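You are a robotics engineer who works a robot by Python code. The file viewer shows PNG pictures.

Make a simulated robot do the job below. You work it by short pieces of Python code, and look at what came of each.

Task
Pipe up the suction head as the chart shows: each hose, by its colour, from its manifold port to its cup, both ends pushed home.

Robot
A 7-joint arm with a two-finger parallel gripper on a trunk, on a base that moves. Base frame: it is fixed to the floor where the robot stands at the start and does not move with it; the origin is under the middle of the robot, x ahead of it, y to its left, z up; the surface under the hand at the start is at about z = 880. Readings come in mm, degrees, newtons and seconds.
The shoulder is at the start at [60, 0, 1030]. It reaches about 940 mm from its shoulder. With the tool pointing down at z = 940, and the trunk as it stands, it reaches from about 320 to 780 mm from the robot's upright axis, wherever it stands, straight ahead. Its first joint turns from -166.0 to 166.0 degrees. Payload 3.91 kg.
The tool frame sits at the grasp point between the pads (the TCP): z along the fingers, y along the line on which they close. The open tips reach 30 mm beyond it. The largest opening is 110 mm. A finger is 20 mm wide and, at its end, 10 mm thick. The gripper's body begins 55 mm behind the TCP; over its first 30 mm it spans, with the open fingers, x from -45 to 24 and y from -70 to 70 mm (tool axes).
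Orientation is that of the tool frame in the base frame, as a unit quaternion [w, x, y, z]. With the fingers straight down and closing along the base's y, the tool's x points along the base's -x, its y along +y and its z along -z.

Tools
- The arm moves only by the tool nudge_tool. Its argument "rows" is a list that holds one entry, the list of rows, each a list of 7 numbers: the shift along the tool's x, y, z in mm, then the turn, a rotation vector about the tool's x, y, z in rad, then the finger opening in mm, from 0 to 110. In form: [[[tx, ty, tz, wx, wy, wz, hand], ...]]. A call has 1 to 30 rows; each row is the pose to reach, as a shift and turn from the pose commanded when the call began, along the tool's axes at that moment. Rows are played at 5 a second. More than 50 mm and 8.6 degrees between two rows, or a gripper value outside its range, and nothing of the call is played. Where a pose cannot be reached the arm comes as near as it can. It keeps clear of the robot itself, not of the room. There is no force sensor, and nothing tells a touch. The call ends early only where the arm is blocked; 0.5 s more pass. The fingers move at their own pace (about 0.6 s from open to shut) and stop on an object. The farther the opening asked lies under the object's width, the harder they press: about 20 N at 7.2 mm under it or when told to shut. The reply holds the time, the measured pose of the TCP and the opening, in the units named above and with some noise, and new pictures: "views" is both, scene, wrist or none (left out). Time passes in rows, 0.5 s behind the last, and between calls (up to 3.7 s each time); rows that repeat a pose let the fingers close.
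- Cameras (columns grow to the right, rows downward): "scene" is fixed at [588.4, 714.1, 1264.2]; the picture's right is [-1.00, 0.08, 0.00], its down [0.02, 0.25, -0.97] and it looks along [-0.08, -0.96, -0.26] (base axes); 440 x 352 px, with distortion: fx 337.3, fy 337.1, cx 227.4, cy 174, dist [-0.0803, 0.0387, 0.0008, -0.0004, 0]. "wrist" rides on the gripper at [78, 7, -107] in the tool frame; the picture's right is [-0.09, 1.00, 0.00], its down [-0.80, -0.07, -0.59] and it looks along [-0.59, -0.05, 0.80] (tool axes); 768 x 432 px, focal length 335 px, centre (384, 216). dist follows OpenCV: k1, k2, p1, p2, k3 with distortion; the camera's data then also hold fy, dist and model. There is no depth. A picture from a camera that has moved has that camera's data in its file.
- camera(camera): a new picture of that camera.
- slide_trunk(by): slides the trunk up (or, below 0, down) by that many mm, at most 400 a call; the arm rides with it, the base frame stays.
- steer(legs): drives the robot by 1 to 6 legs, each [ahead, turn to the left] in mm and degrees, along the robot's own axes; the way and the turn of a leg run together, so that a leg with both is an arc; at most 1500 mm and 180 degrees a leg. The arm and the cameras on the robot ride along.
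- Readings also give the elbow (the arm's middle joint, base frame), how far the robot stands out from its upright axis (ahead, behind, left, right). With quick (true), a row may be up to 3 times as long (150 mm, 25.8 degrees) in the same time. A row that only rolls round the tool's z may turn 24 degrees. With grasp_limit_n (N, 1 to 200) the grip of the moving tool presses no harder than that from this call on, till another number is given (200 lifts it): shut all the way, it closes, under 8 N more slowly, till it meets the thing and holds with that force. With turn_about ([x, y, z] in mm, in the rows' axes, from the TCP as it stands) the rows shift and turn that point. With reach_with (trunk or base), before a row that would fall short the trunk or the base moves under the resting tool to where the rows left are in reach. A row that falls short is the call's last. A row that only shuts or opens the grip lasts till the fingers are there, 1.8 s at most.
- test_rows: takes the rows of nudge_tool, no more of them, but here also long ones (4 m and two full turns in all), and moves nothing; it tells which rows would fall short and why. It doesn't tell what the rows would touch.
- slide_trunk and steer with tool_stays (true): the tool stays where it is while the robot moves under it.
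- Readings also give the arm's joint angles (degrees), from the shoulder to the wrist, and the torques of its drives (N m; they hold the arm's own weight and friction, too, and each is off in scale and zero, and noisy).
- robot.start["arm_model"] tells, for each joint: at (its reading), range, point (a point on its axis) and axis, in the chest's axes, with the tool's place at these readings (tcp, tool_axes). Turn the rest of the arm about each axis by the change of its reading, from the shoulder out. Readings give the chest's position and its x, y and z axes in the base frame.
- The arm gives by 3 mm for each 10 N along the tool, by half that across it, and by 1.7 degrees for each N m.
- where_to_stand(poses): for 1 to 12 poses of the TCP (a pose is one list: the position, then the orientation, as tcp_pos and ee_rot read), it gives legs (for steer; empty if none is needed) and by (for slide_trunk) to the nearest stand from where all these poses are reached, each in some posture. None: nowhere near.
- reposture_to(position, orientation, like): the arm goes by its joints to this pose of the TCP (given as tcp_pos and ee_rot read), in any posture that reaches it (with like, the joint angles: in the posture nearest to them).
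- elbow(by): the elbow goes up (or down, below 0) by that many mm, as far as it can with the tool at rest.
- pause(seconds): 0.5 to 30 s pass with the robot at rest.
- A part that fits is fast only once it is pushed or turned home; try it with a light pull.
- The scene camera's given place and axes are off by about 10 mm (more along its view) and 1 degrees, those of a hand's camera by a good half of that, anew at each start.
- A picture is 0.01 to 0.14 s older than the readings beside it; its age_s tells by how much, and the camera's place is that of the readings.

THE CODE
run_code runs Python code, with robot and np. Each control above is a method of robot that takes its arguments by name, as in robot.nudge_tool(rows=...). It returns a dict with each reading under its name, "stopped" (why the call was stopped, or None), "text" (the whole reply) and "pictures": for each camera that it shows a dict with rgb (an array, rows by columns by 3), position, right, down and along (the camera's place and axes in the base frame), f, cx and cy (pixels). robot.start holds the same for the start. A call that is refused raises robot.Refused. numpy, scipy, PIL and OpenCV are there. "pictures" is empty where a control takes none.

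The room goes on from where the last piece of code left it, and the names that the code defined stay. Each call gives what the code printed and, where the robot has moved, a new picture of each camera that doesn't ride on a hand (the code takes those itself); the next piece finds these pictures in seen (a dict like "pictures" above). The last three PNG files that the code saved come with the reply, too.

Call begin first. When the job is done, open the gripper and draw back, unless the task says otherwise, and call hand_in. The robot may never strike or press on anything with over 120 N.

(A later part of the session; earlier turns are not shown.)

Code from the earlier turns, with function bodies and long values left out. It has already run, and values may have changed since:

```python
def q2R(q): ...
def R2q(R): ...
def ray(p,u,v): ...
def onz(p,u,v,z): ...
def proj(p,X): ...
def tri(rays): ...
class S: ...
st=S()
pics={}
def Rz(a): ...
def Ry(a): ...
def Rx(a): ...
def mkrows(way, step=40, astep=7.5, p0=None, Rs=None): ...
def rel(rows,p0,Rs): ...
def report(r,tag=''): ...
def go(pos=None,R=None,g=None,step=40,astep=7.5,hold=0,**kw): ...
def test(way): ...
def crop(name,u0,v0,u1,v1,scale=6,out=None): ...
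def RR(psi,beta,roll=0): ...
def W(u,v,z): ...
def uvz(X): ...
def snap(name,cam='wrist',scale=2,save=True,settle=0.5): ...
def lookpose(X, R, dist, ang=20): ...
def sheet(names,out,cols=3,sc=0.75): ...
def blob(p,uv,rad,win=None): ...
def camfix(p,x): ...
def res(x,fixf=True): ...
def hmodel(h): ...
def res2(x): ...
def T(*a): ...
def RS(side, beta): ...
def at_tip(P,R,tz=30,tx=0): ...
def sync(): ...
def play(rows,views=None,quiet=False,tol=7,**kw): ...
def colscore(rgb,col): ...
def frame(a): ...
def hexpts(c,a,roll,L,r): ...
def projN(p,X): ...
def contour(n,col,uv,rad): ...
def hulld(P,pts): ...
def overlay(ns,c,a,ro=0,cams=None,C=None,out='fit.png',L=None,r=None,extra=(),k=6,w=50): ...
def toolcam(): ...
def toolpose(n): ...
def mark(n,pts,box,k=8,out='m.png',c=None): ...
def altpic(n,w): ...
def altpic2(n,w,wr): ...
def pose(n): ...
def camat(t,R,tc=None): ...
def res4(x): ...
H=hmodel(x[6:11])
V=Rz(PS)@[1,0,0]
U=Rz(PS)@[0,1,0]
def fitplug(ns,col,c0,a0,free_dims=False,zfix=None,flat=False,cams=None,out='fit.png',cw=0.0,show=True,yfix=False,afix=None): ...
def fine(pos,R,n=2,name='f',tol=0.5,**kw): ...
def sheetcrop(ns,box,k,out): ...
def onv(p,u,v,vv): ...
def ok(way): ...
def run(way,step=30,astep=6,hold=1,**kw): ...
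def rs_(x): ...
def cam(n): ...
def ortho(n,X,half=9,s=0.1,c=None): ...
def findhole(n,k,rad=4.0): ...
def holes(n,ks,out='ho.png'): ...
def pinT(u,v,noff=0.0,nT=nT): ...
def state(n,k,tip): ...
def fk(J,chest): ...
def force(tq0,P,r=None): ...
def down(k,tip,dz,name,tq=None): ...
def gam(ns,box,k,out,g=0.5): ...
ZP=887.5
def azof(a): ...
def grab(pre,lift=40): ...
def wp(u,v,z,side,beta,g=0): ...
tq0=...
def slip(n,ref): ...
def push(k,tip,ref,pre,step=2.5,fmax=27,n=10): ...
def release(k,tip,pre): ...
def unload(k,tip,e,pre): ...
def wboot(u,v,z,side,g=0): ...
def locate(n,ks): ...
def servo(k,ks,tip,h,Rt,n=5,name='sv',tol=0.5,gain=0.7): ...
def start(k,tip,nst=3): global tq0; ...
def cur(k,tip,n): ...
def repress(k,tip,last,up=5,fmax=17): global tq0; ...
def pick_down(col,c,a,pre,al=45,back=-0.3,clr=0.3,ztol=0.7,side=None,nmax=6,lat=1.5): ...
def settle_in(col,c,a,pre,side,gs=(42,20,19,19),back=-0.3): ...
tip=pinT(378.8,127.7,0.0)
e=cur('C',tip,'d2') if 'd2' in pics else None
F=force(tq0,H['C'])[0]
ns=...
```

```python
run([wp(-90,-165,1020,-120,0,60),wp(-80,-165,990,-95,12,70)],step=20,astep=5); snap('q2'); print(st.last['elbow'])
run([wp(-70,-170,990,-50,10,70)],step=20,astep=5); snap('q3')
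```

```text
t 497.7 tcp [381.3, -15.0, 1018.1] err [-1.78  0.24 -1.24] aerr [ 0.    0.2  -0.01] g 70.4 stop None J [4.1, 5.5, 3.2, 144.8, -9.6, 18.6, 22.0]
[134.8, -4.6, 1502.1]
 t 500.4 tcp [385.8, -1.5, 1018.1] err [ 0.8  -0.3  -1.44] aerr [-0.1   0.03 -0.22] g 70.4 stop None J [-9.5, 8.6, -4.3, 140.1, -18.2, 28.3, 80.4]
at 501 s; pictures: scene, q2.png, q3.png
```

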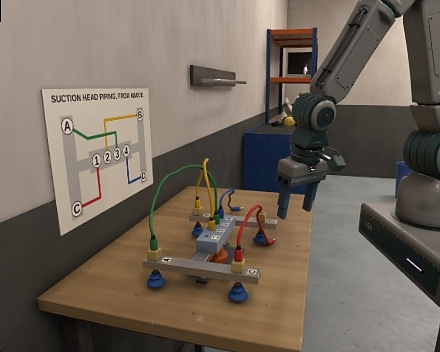

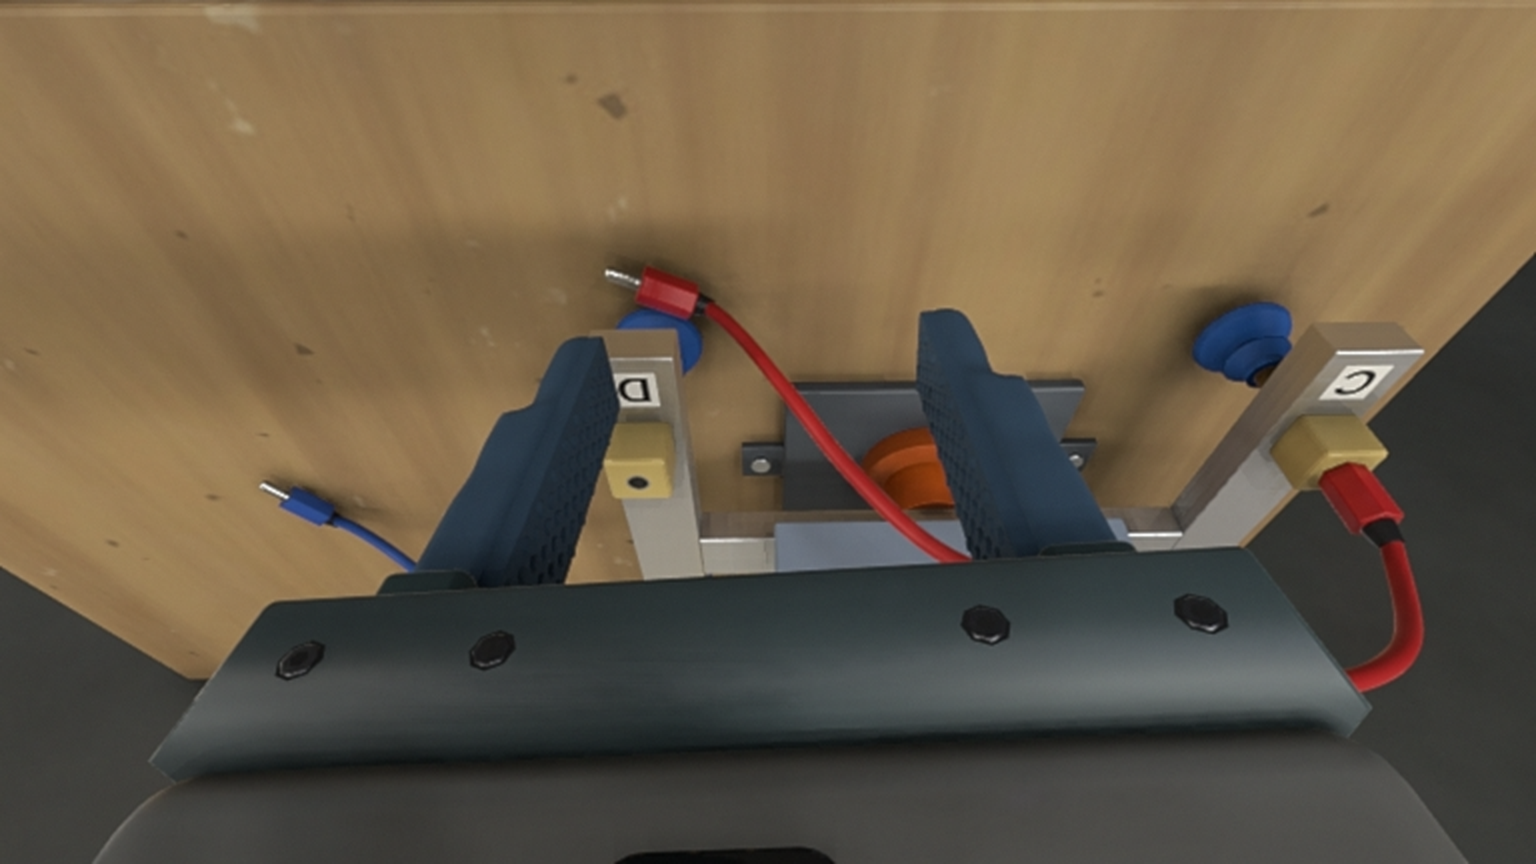

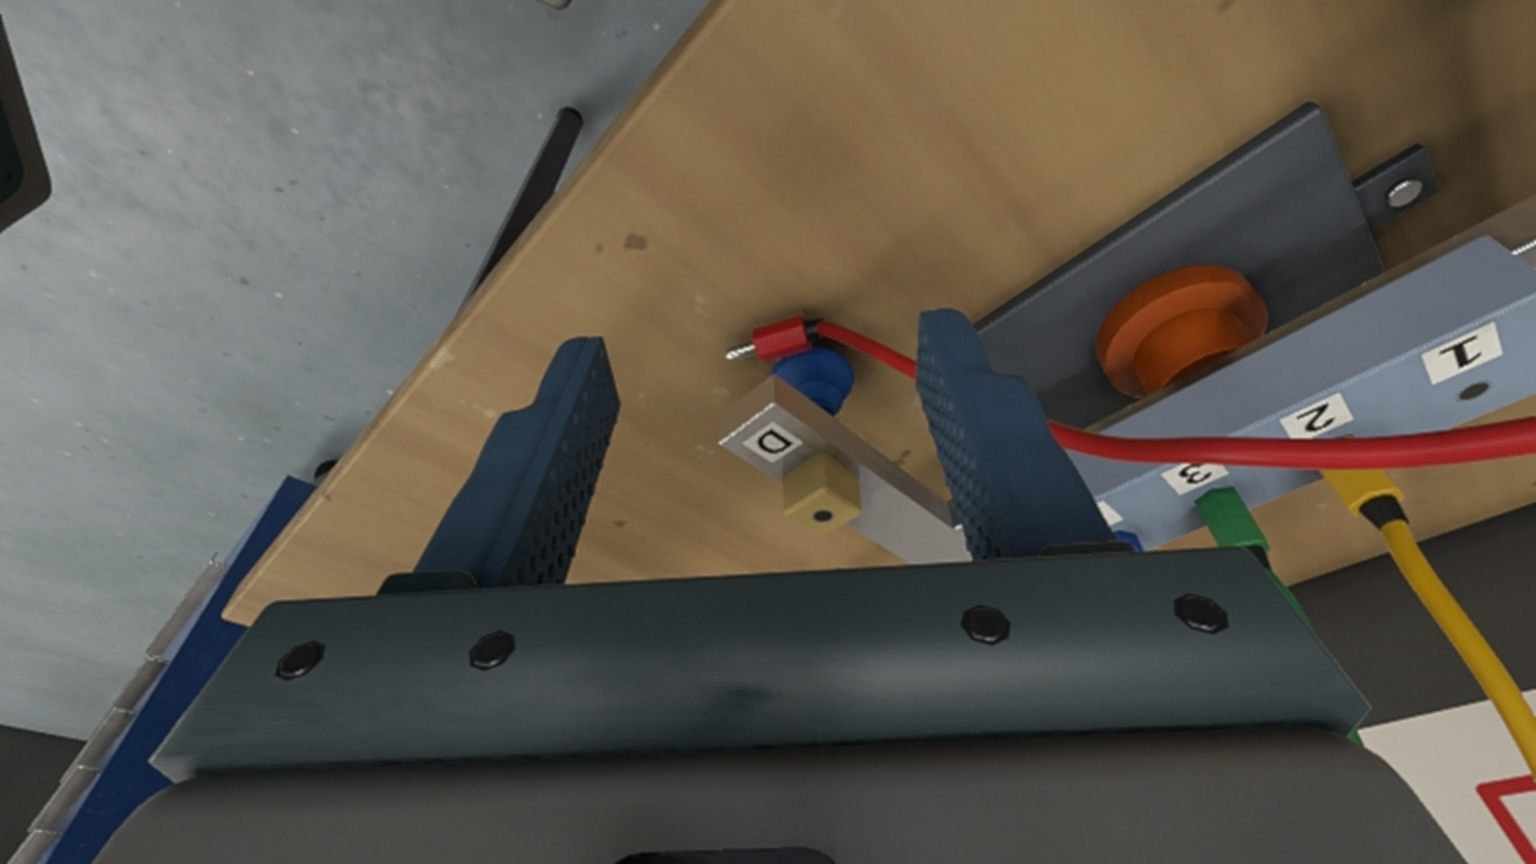

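```python
c2=cam('q2'); P1=onz(c2,348,150,ZP); P2=onz(c2,320,141,ZP)
c,a,ro=fitplug(['q2','q3'],'red',(P1+P2)/2,P2-P1)
def centre(n,col,pts):
    out=[]; sc=colscore(pics[n]['rgb'],col)
    for u,v0,v1 in pts:
        w=(sc[v0:v1,u]>0).astype(float); out.append((u,v0+(w*np.arange(len(w))).sum()/w.sum()))
    return out
l2=centre('q2','red',[(u,145,290) for u in range(358,480,4)]); l3=centre('q3','red',[(u,155,195) for u in range(412,456,1)])
for uv in l2[:14]:
    best=min(((max(tri([ray(c2,*uv),ray(cam('q3'),*w)])[1]),w) for w in l3)); X,e=tri([ray(c2,*uv),ray(cam('q3'),*best[1])]); print(uvz(X),round(best[0],2))
print('boot end',uvz(c-a*18.5))
```

```text
c [-117.63 -111.41  888.61] a(uvz) [-0.874, -0.474, 0.104] az -151.5 el 6.0 roll 53 L 21.00 r 7.40 mad 0.18
[ -98.33 -106.06  895.61] 0.26
[ -94.95 -106.8   900.76] 0.16
[ -91.63 -107.49  905.43] 0.12
[ -88.62 -105.52  908.04] 0.01
[ -85.55 -103.7   911.11] 0.07
[ -82.59 -102.31  915.66] 0.19
[ -79.52 -103.57  921.62] 0.14
[ -76.62 -102.3   925.78] 0.1
[ -73.75 -101.16  929.95] 0.08
[ -70.99 -100.21  934.43] 0.09
[ -68.22 -100.54  939.45] 0.2
[ -65.58 -105.77  947.63] 1.48
[ -63.07 -110.92  955.76] 2.81
[ -60.75 -115.79  963.15] 3.9
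boot end [-101.46 -102.63  886.68]
at 501 s; pictures: fit.png
```

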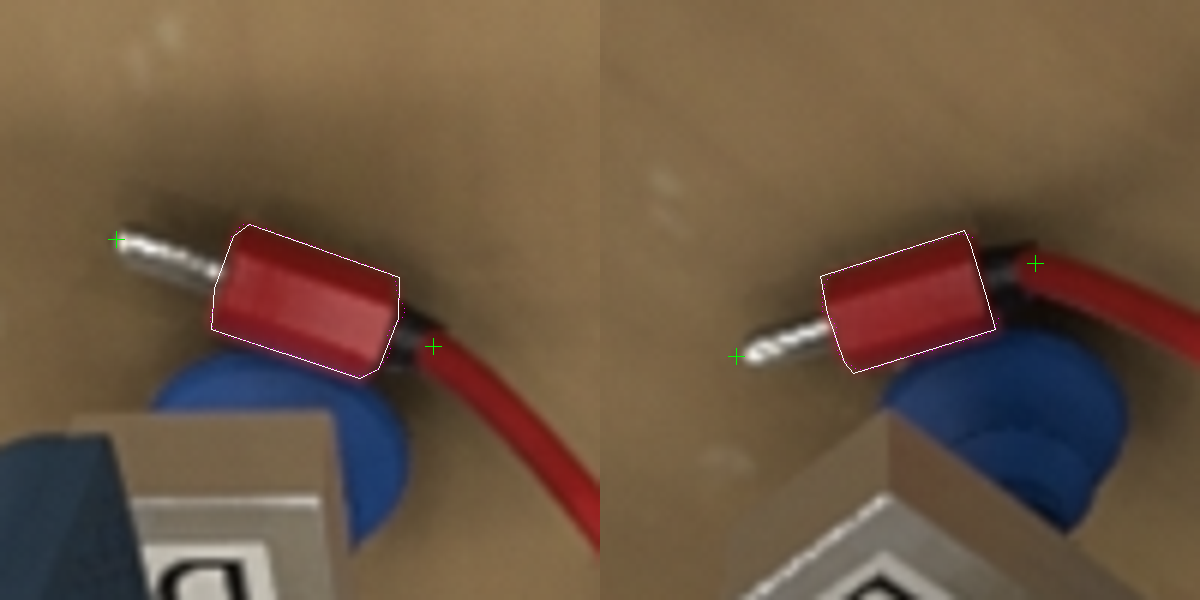

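```python
run([wp(-80,-150,1020,-110,0,30),wp(-86,-112,1010,-176,0,22)],step=20,astep=6)
run([wp(-87,-104,950,184,0,22)],step=12); snap('q4')
t,R=pose('q4'); print(uvz(t+R@[0,0,30]))
```

```text
t 505.5 tcp [436.9, -42.0, 1039.6] err [-0.36 -2.24 -0.4 ] aerr [0.19 0.13 0.09] g 22.5 stop None J [18.0, 14.3, 12.9, 126.5, -4.5, 39.9, -69.1]
 t 507.2 tcp [442.4, -45.3, 979.1] err [-2.09 -1.98 -0.9 ] aerr [0.35 0.09 0.09] g 22.5 stop None J [16.6, 22.4, 11.1, 127.7, -7.8, 30.7, -66.6]
[ -88.49 -104.46  949.15]
at 508 s; pictures: scene, q4.png
```

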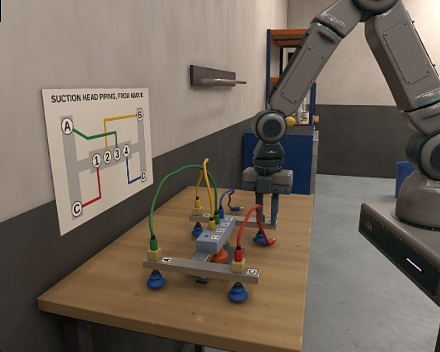

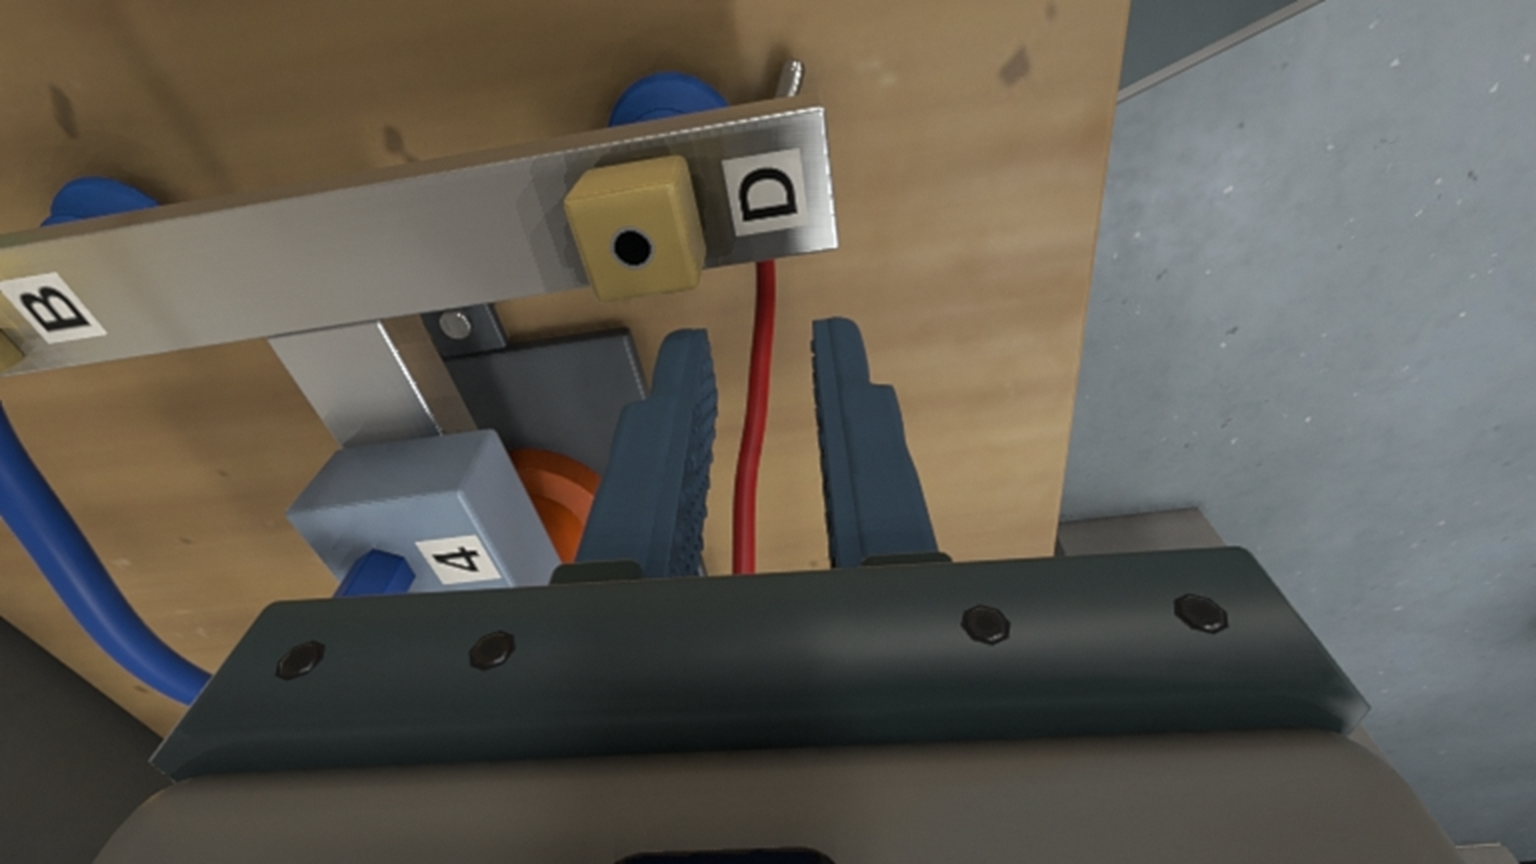

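```python
run([wp(-86,-103.5,897,184,0,22)],step=8); go(g=12,hold=1,quiet=True); go(g=2,hold=3); snap('q5',save=False)
bT=np.array([14,0,39.])
def wb(u,v,z,side,beta,g=2):
    R=RS(side,beta); return (W(u,v,z)-R@bT,R,g)
t,R=pose('q5'); print(uvz(t+R@bT))
run([wb(-100,-135,890,188,-3),wb(-106,-162,890,192,-10)],step=6,astep=2); snap('q6'); snap('s',cam='scene',save=False); crop('s',200,150,340,300,6,'s.png')
```

```text
t 509.3 tcp [445.7, -42.0, 926.2] err [ 0.41  0.54 -0.8 ] aerr [0.22 0.29 0.09] g 22.5 stop None J [13.9, 29.9, 8.6, 128.2, -10.6, 22.7, -63.7]
 t 511.3 tcp [445.5, -42.2, 926.1] err [ 0.21  0.34 -0.9 ] aerr [0.22 0.29 0.09] g 5.0 stop None J [13.9, 29.9, 8.6, 128.2, -10.6, 22.7, -63.7]
[ -99.4  -104.98  886.83]
 t 514.0 tcp [391.9, -25.9, 924.2] err [-2.18 -1.2  -1.78] aerr [0.17 0.38 0.1 ] g 5.0 stop None J [-4.2, 27.6, -4.1, 134.7, -15.9, 24.2, -43.5]
at 515 s; pictures: scene, q6.png, s.png
```

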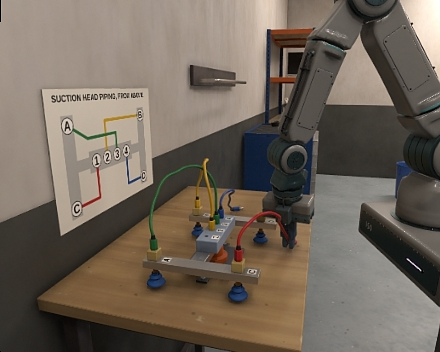

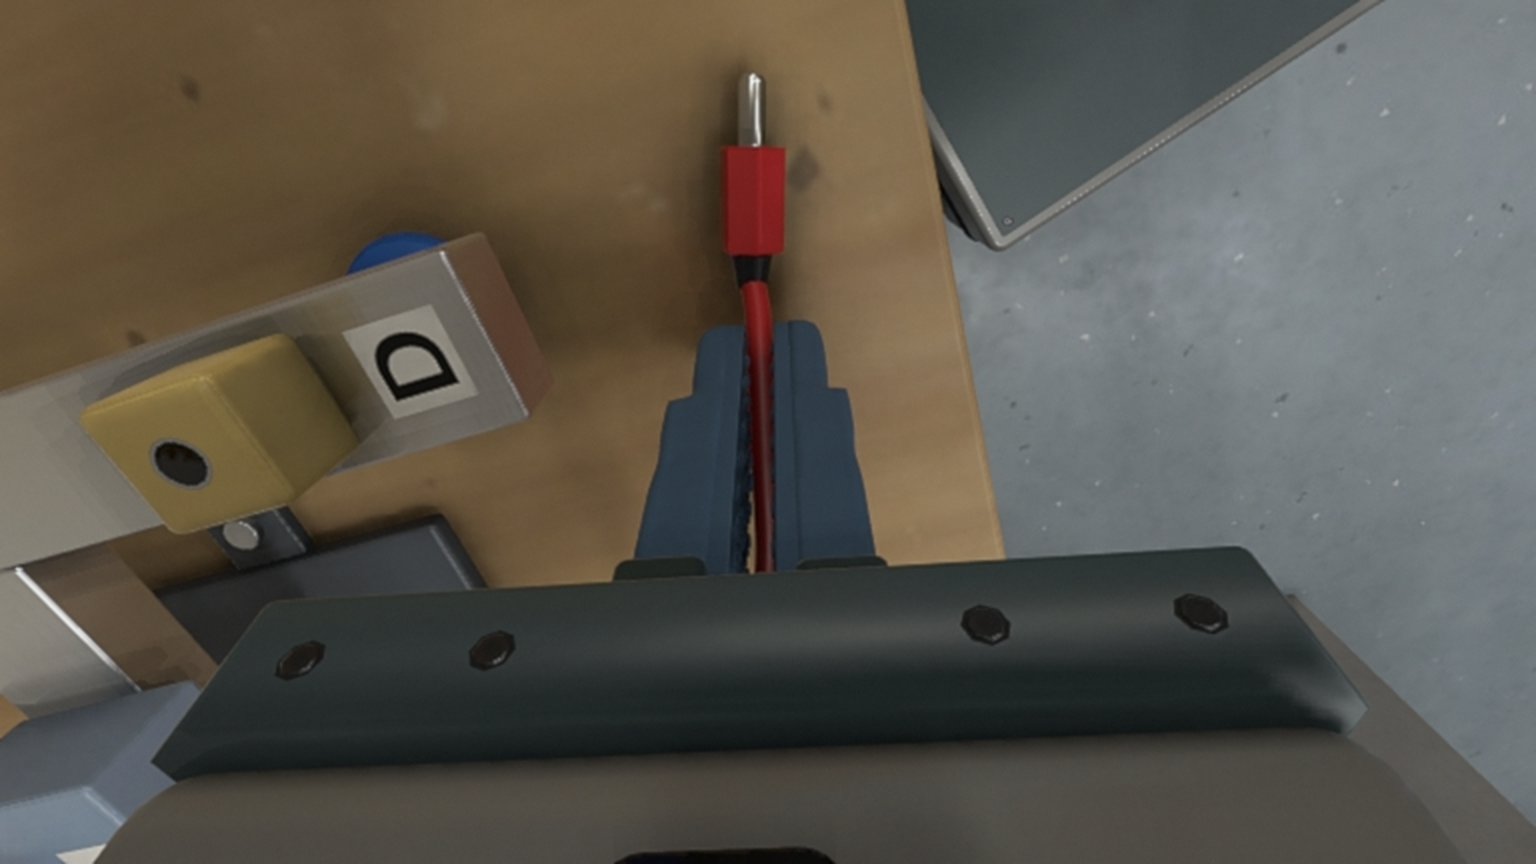

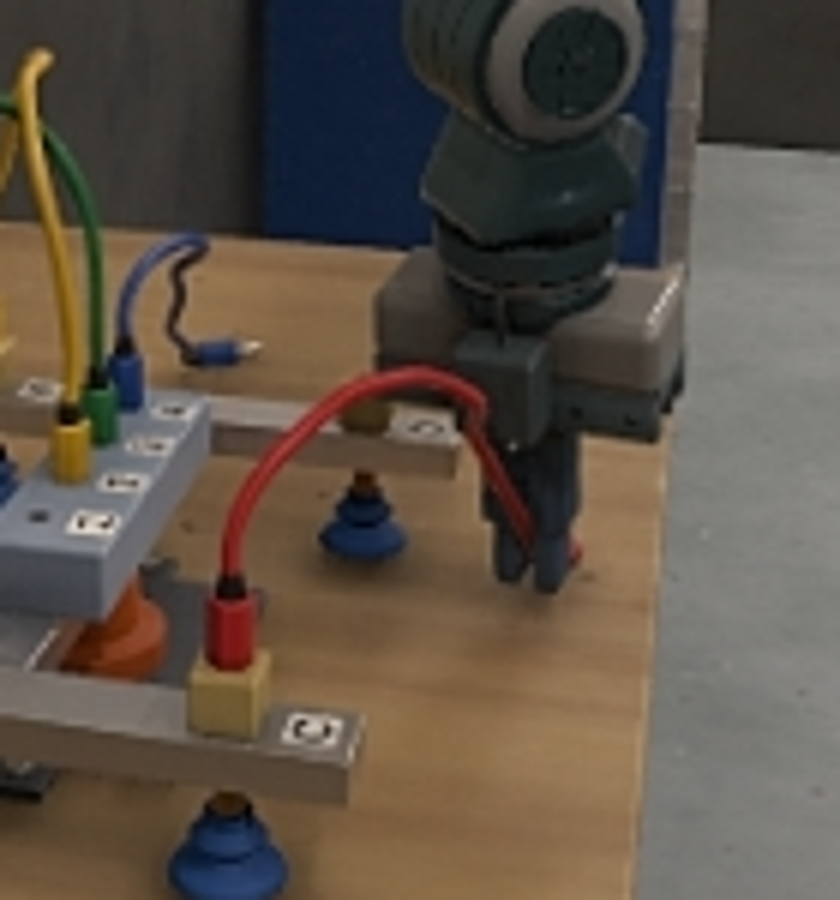

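```python
print(st.pos, st.g, uvz(st.pos))
snap('w0'); snap('s0',cam='scene')
```

```text
[394.08 -24.7  925.98] 2 [ -85.89 -157.73  925.98]
at 515 s; pictures: scene, w0.png, s0.png
```

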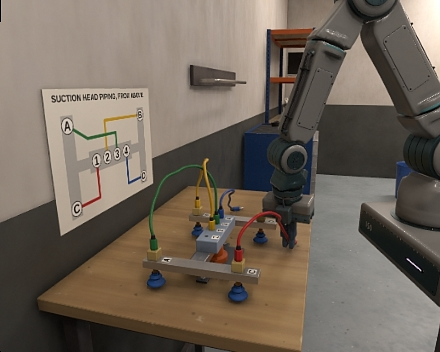

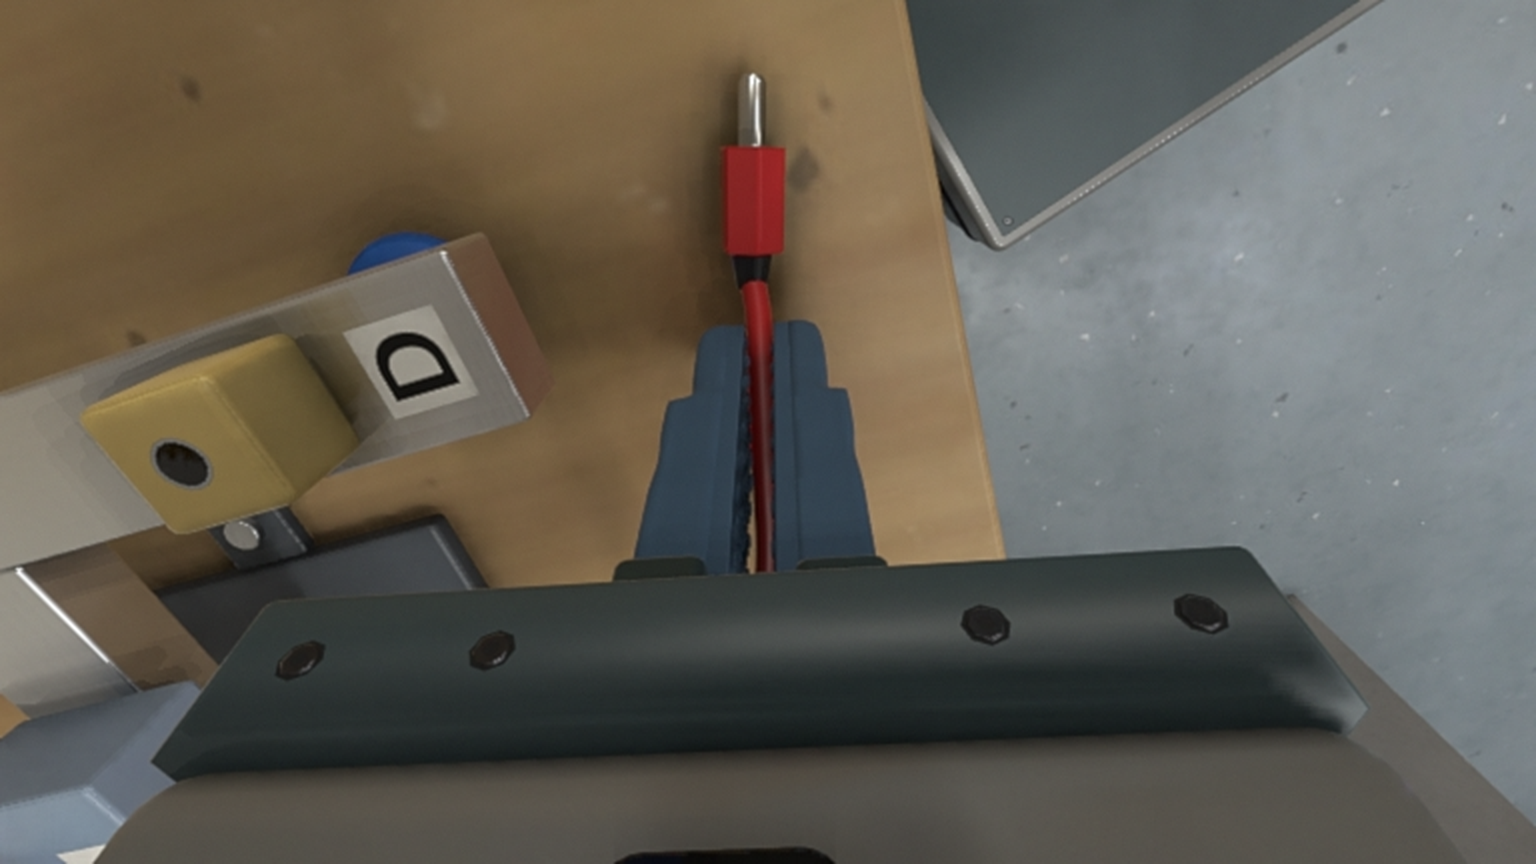

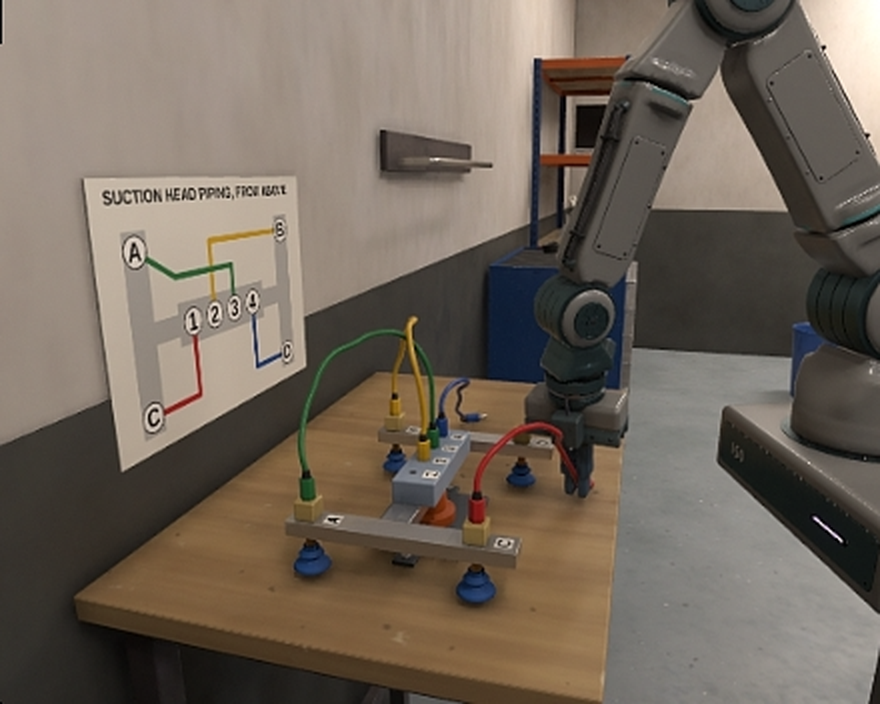

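```python
run([wb(-135,-168,890,195,-30)],step=6,astep=2)
snap('w0'); snap('s0',cam='scene')
print(st.last['joint angles'] if 'joint angles' in st.last else st.last.keys())
```

```text
t 518.1 tcp [384.4, -43.0, 914.8] err [-1.64 -1.44 -1.97] aerr [0.02 0.35 0.11] g 5.0 stop None J [-18.2, 36.1, -13.8, 128.3, -23.3, 38.9, -29.3]
[-18.2, 36.2, -13.7, 128.3, -23.3, 38.9, -29.3]
at 519 s; pictures: scene, w0.png, s0.png
```

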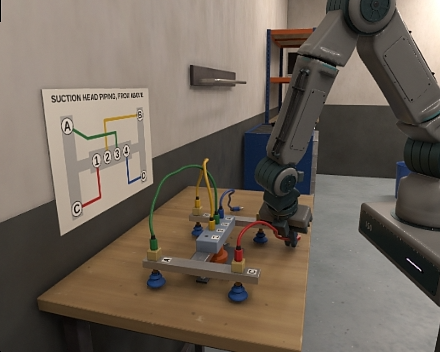

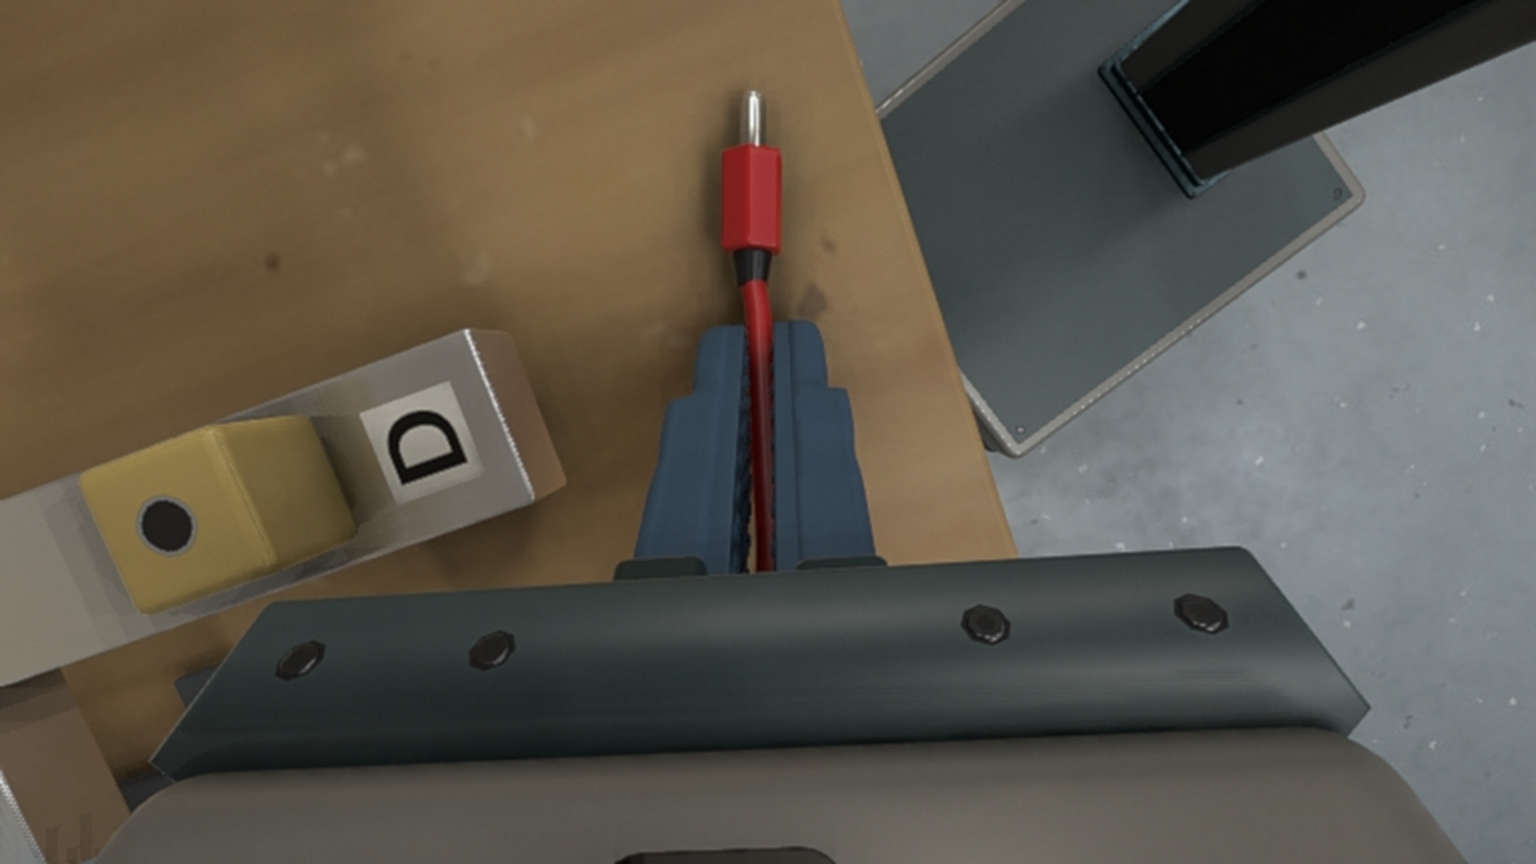

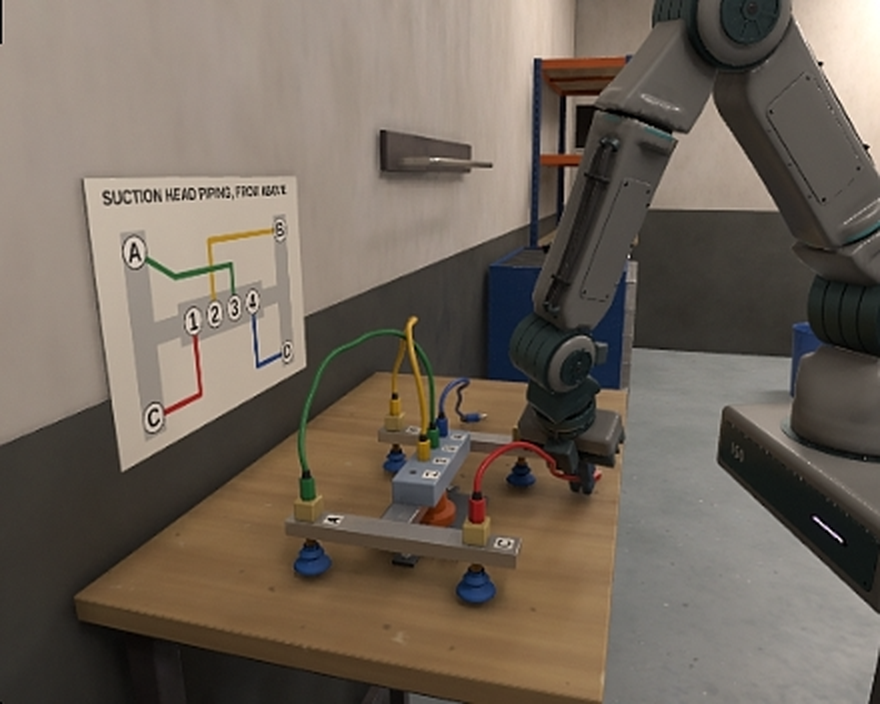

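```python
go(g=12,hold=2); go(g=22,hold=3)
snap('w1'); snap('s0',cam='scene')
p=cam('w1')
c0=onz(p,376,100,ZP); print(uvz(c0))
a0=np.cos(np.radians(195))*U+np.sin(np.radians(195))*V
c,a,ro=fitplug(['w1'],'red',c0,a0,zfix=ZP,flat=True)
```

```text
t 519.9 tcp [384.6, -43.0, 914.4] err [-1.44 -1.44 -2.37] aerr [0.12 0.4  0.09] g 11.9 stop None J [-18.2, 36.2, -13.7, 128.3, -23.3, 38.9, -29.3]
 t 521.1 tcp [384.7, -42.9, 914.4] err [-1.34 -1.34 -2.37] aerr [0.12 0.4  0.09] g 22.0 stop None J [-18.2, 36.2, -13.7, 128.3, -23.3, 38.9, -29.3]
[-154.69 -174.69  887.5 ]
c [-146.17 -178.77  887.5 ] a(uvz) [-0.96, -0.279, -0.0] az -163.8 el -0.0 roll 50 L 21.00 r 7.40 mad 0.09
at 522 s; pictures: scene, w1.png, s0.png, fit.png
```

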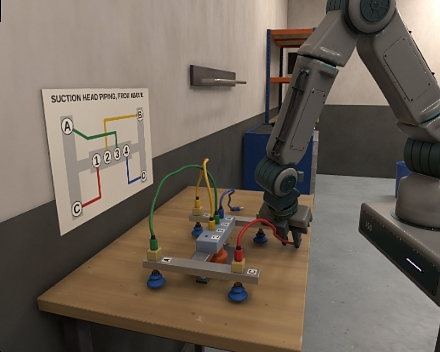

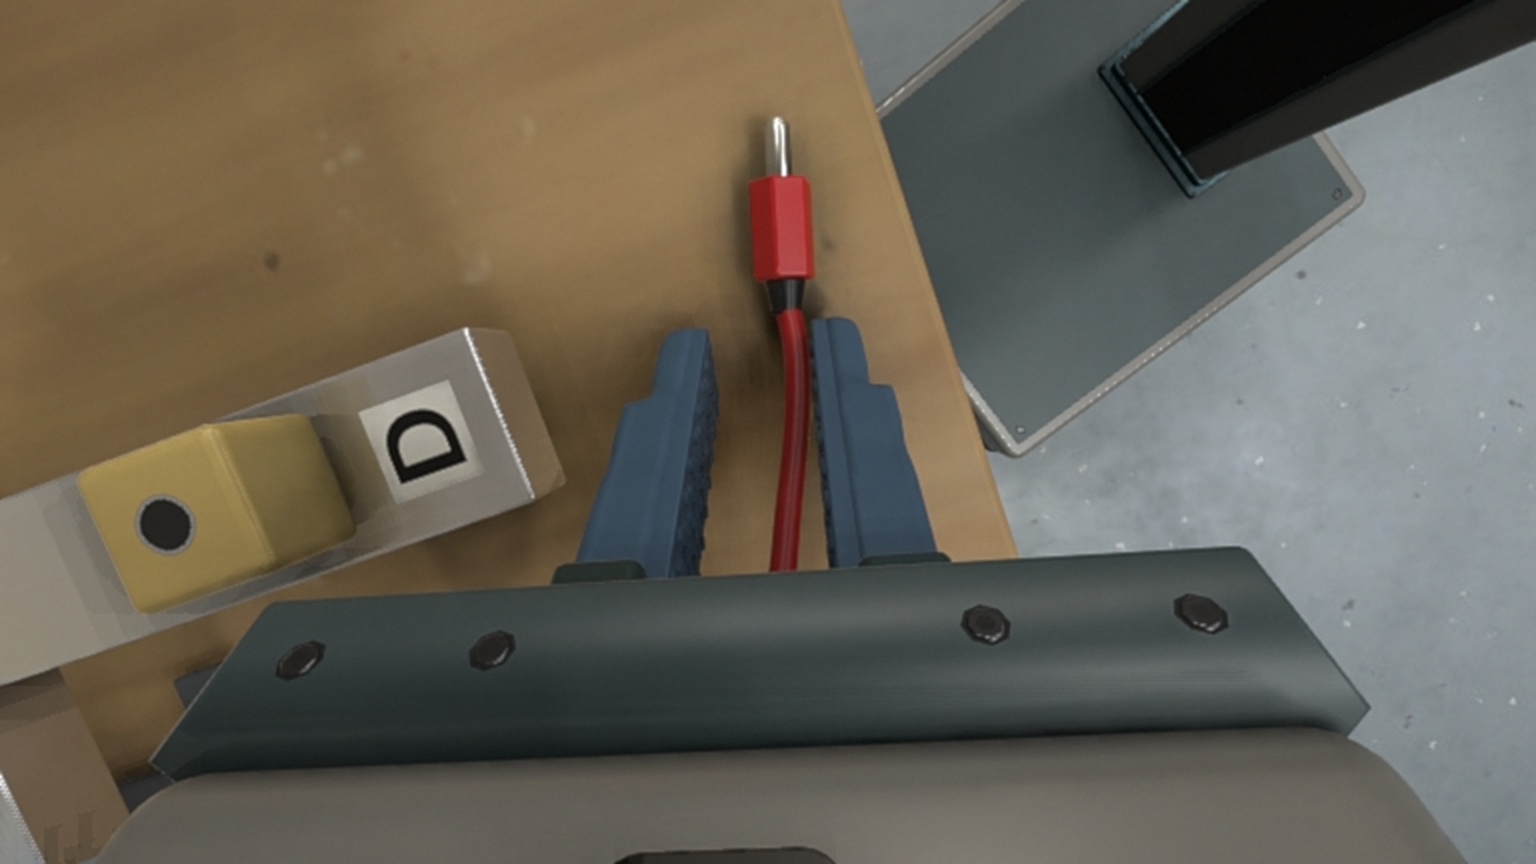

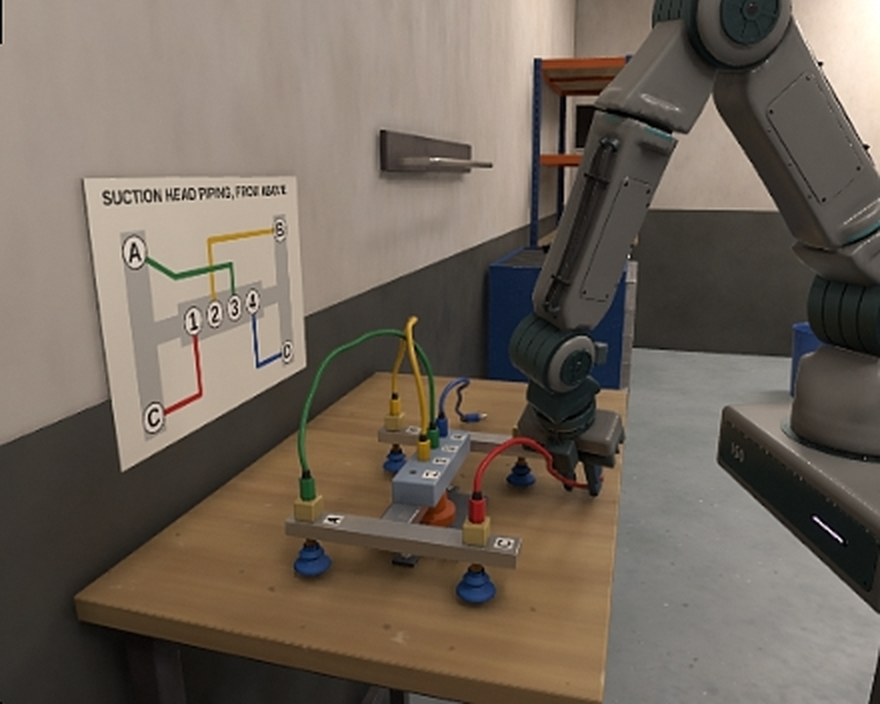

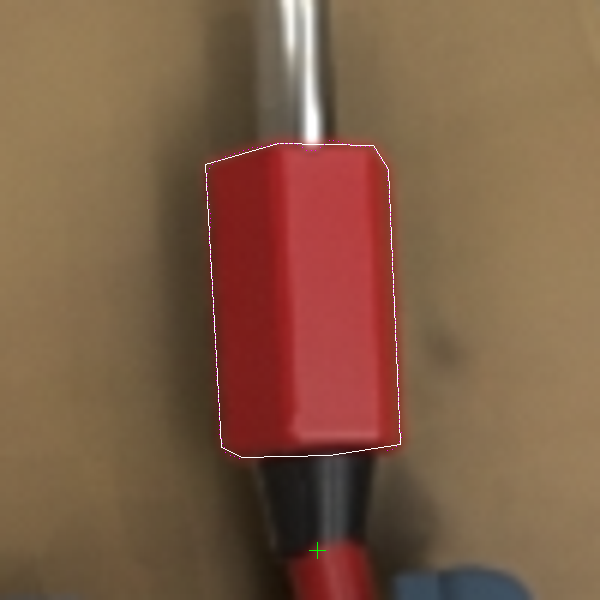

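```python
t,R=pose('w1'); print('tips',uvz(t+R@[0,0,30]))
tp=uvz(st.pos+st.R@[0,0,30]); print(tp)
run([wp(tp[0]-3,tp[1]+4,891,192,-45,22)],step=5,astep=2)
snap('w2'); snap('s0',cam='scene')
c,a,ro=fitplug(['w2'],'red',c,a,zfix=ZP,flat=True,show=False)
t,R=pose('w2'); print('tips',uvz(t+R@[0,0,30]))
```

```text
tips [-119.62 -165.02  888.57]
[-118.94 -163.7   890.79]
 t 523.8 tcp [389.2, -39.8, 912.2] err [-2.18  0.16 -0.01] aerr [ 0.12  0.31 -0.03] g 22.0 stop None J [-25.4, 43.8, -16.2, 122.2, -27.2, 50.9, -24.5]
c [-144.18 -174.2   887.5 ] a(uvz) [-0.96, -0.28, -0.0] az -163.8 el -0.0 roll 10 L 21.00 r 7.40 mad 0.06
tips [-121.82 -161.72  890.52]
at 525 s; pictures: scene, w2.png, s0.png
```

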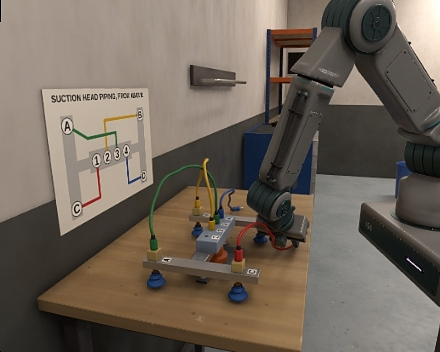

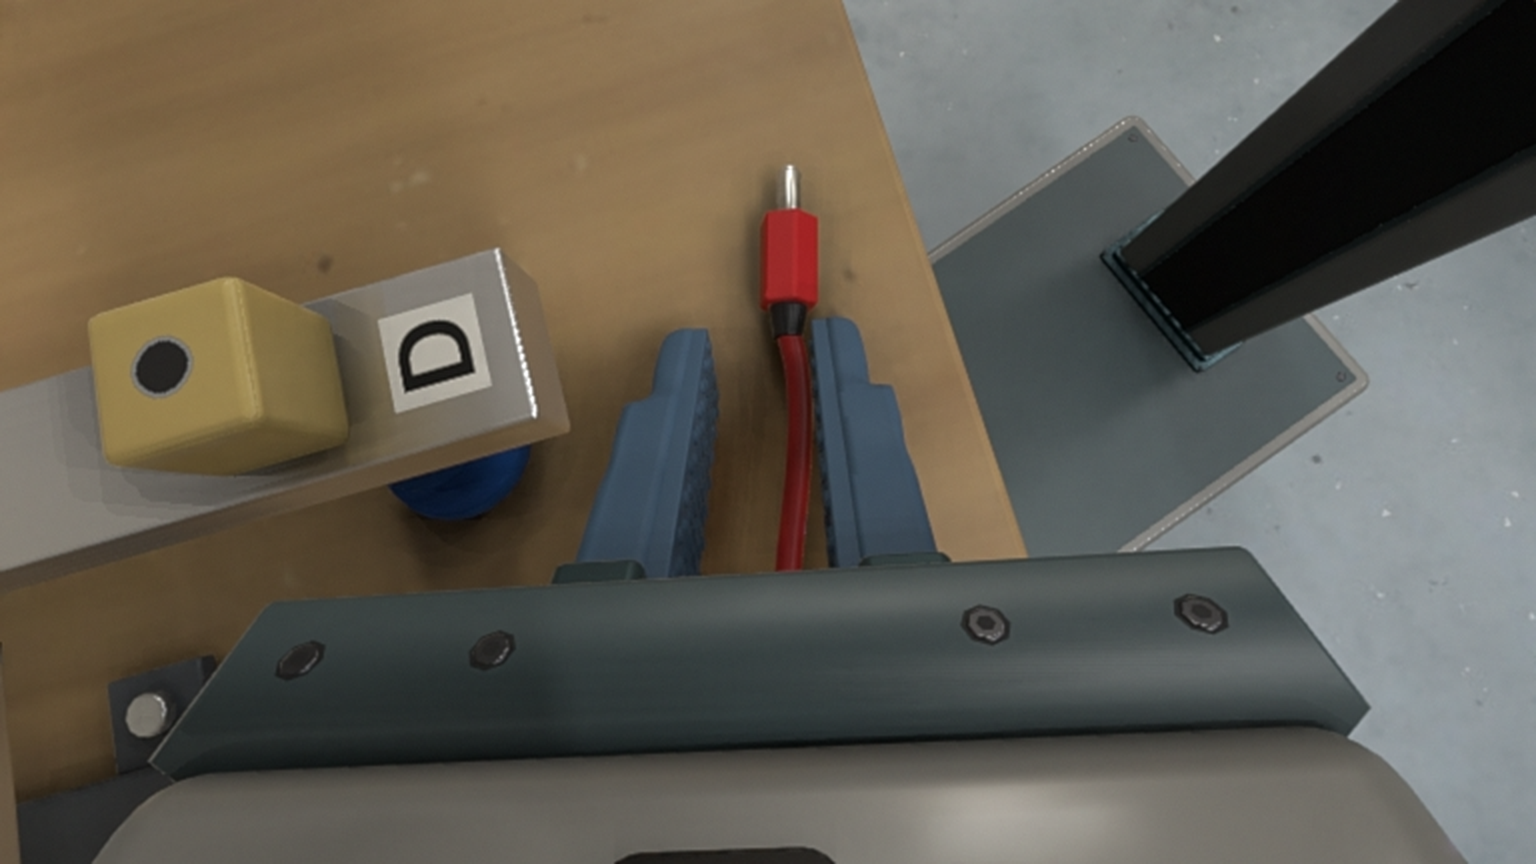

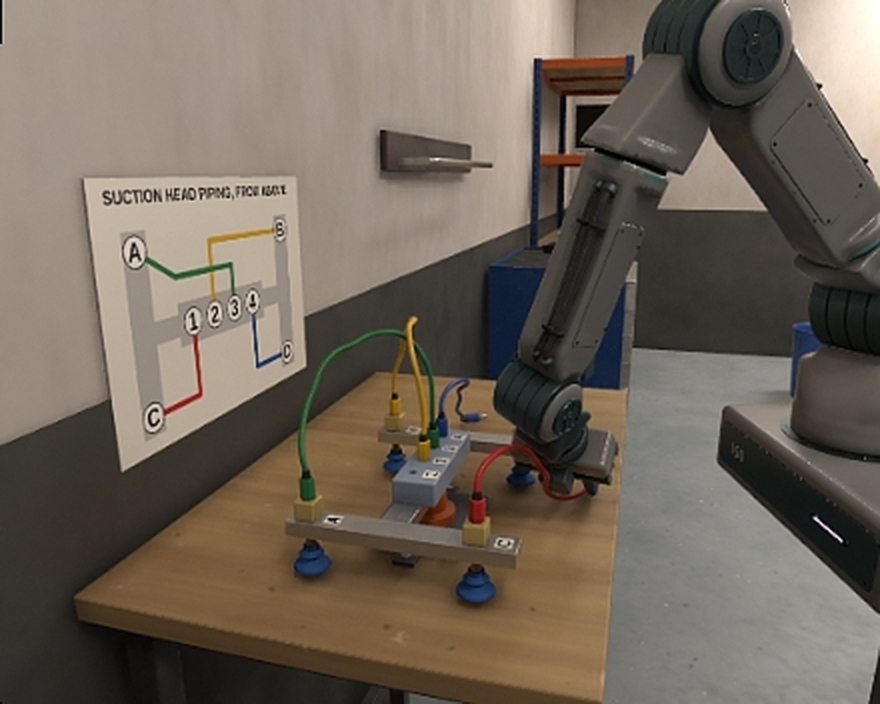

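```python
run([wp(-125,-161,891,192,-45,30),wp(-141,-166.5,891,193,-45,30)],step=6,astep=2)
go(g=20,hold=2,quiet=True)
snap('w3')
t,R=pose('w3'); print('tips',uvz(t+R@[0,0,30]))
c,a,ro=fitplug(['w3'],'red',np.r_[(t+R@[0,0,30])[:2],ZP],a,zfix=ZP,flat=True)
```

```text
t 525.9 tcp [377.9, -56.0, 911.9] err [-1.14 -0.06 -0.31] aerr [ 0.22  0.28 -0.16] g 30.1 stop None J [-24.3, 43.2, -17.2, 124.4, -28.0, 49.0, -24.4]
tips [-141.31 -167.1   891.18]
c [-129.27 -167.87  887.5 ] a(uvz) [-0.068, -0.998, -0.0] az -93.9 el -0.0 roll 59 L 21.00 r 7.40 mad 1.35
at 527 s; pictures: scene, w3.png, fit.png
```

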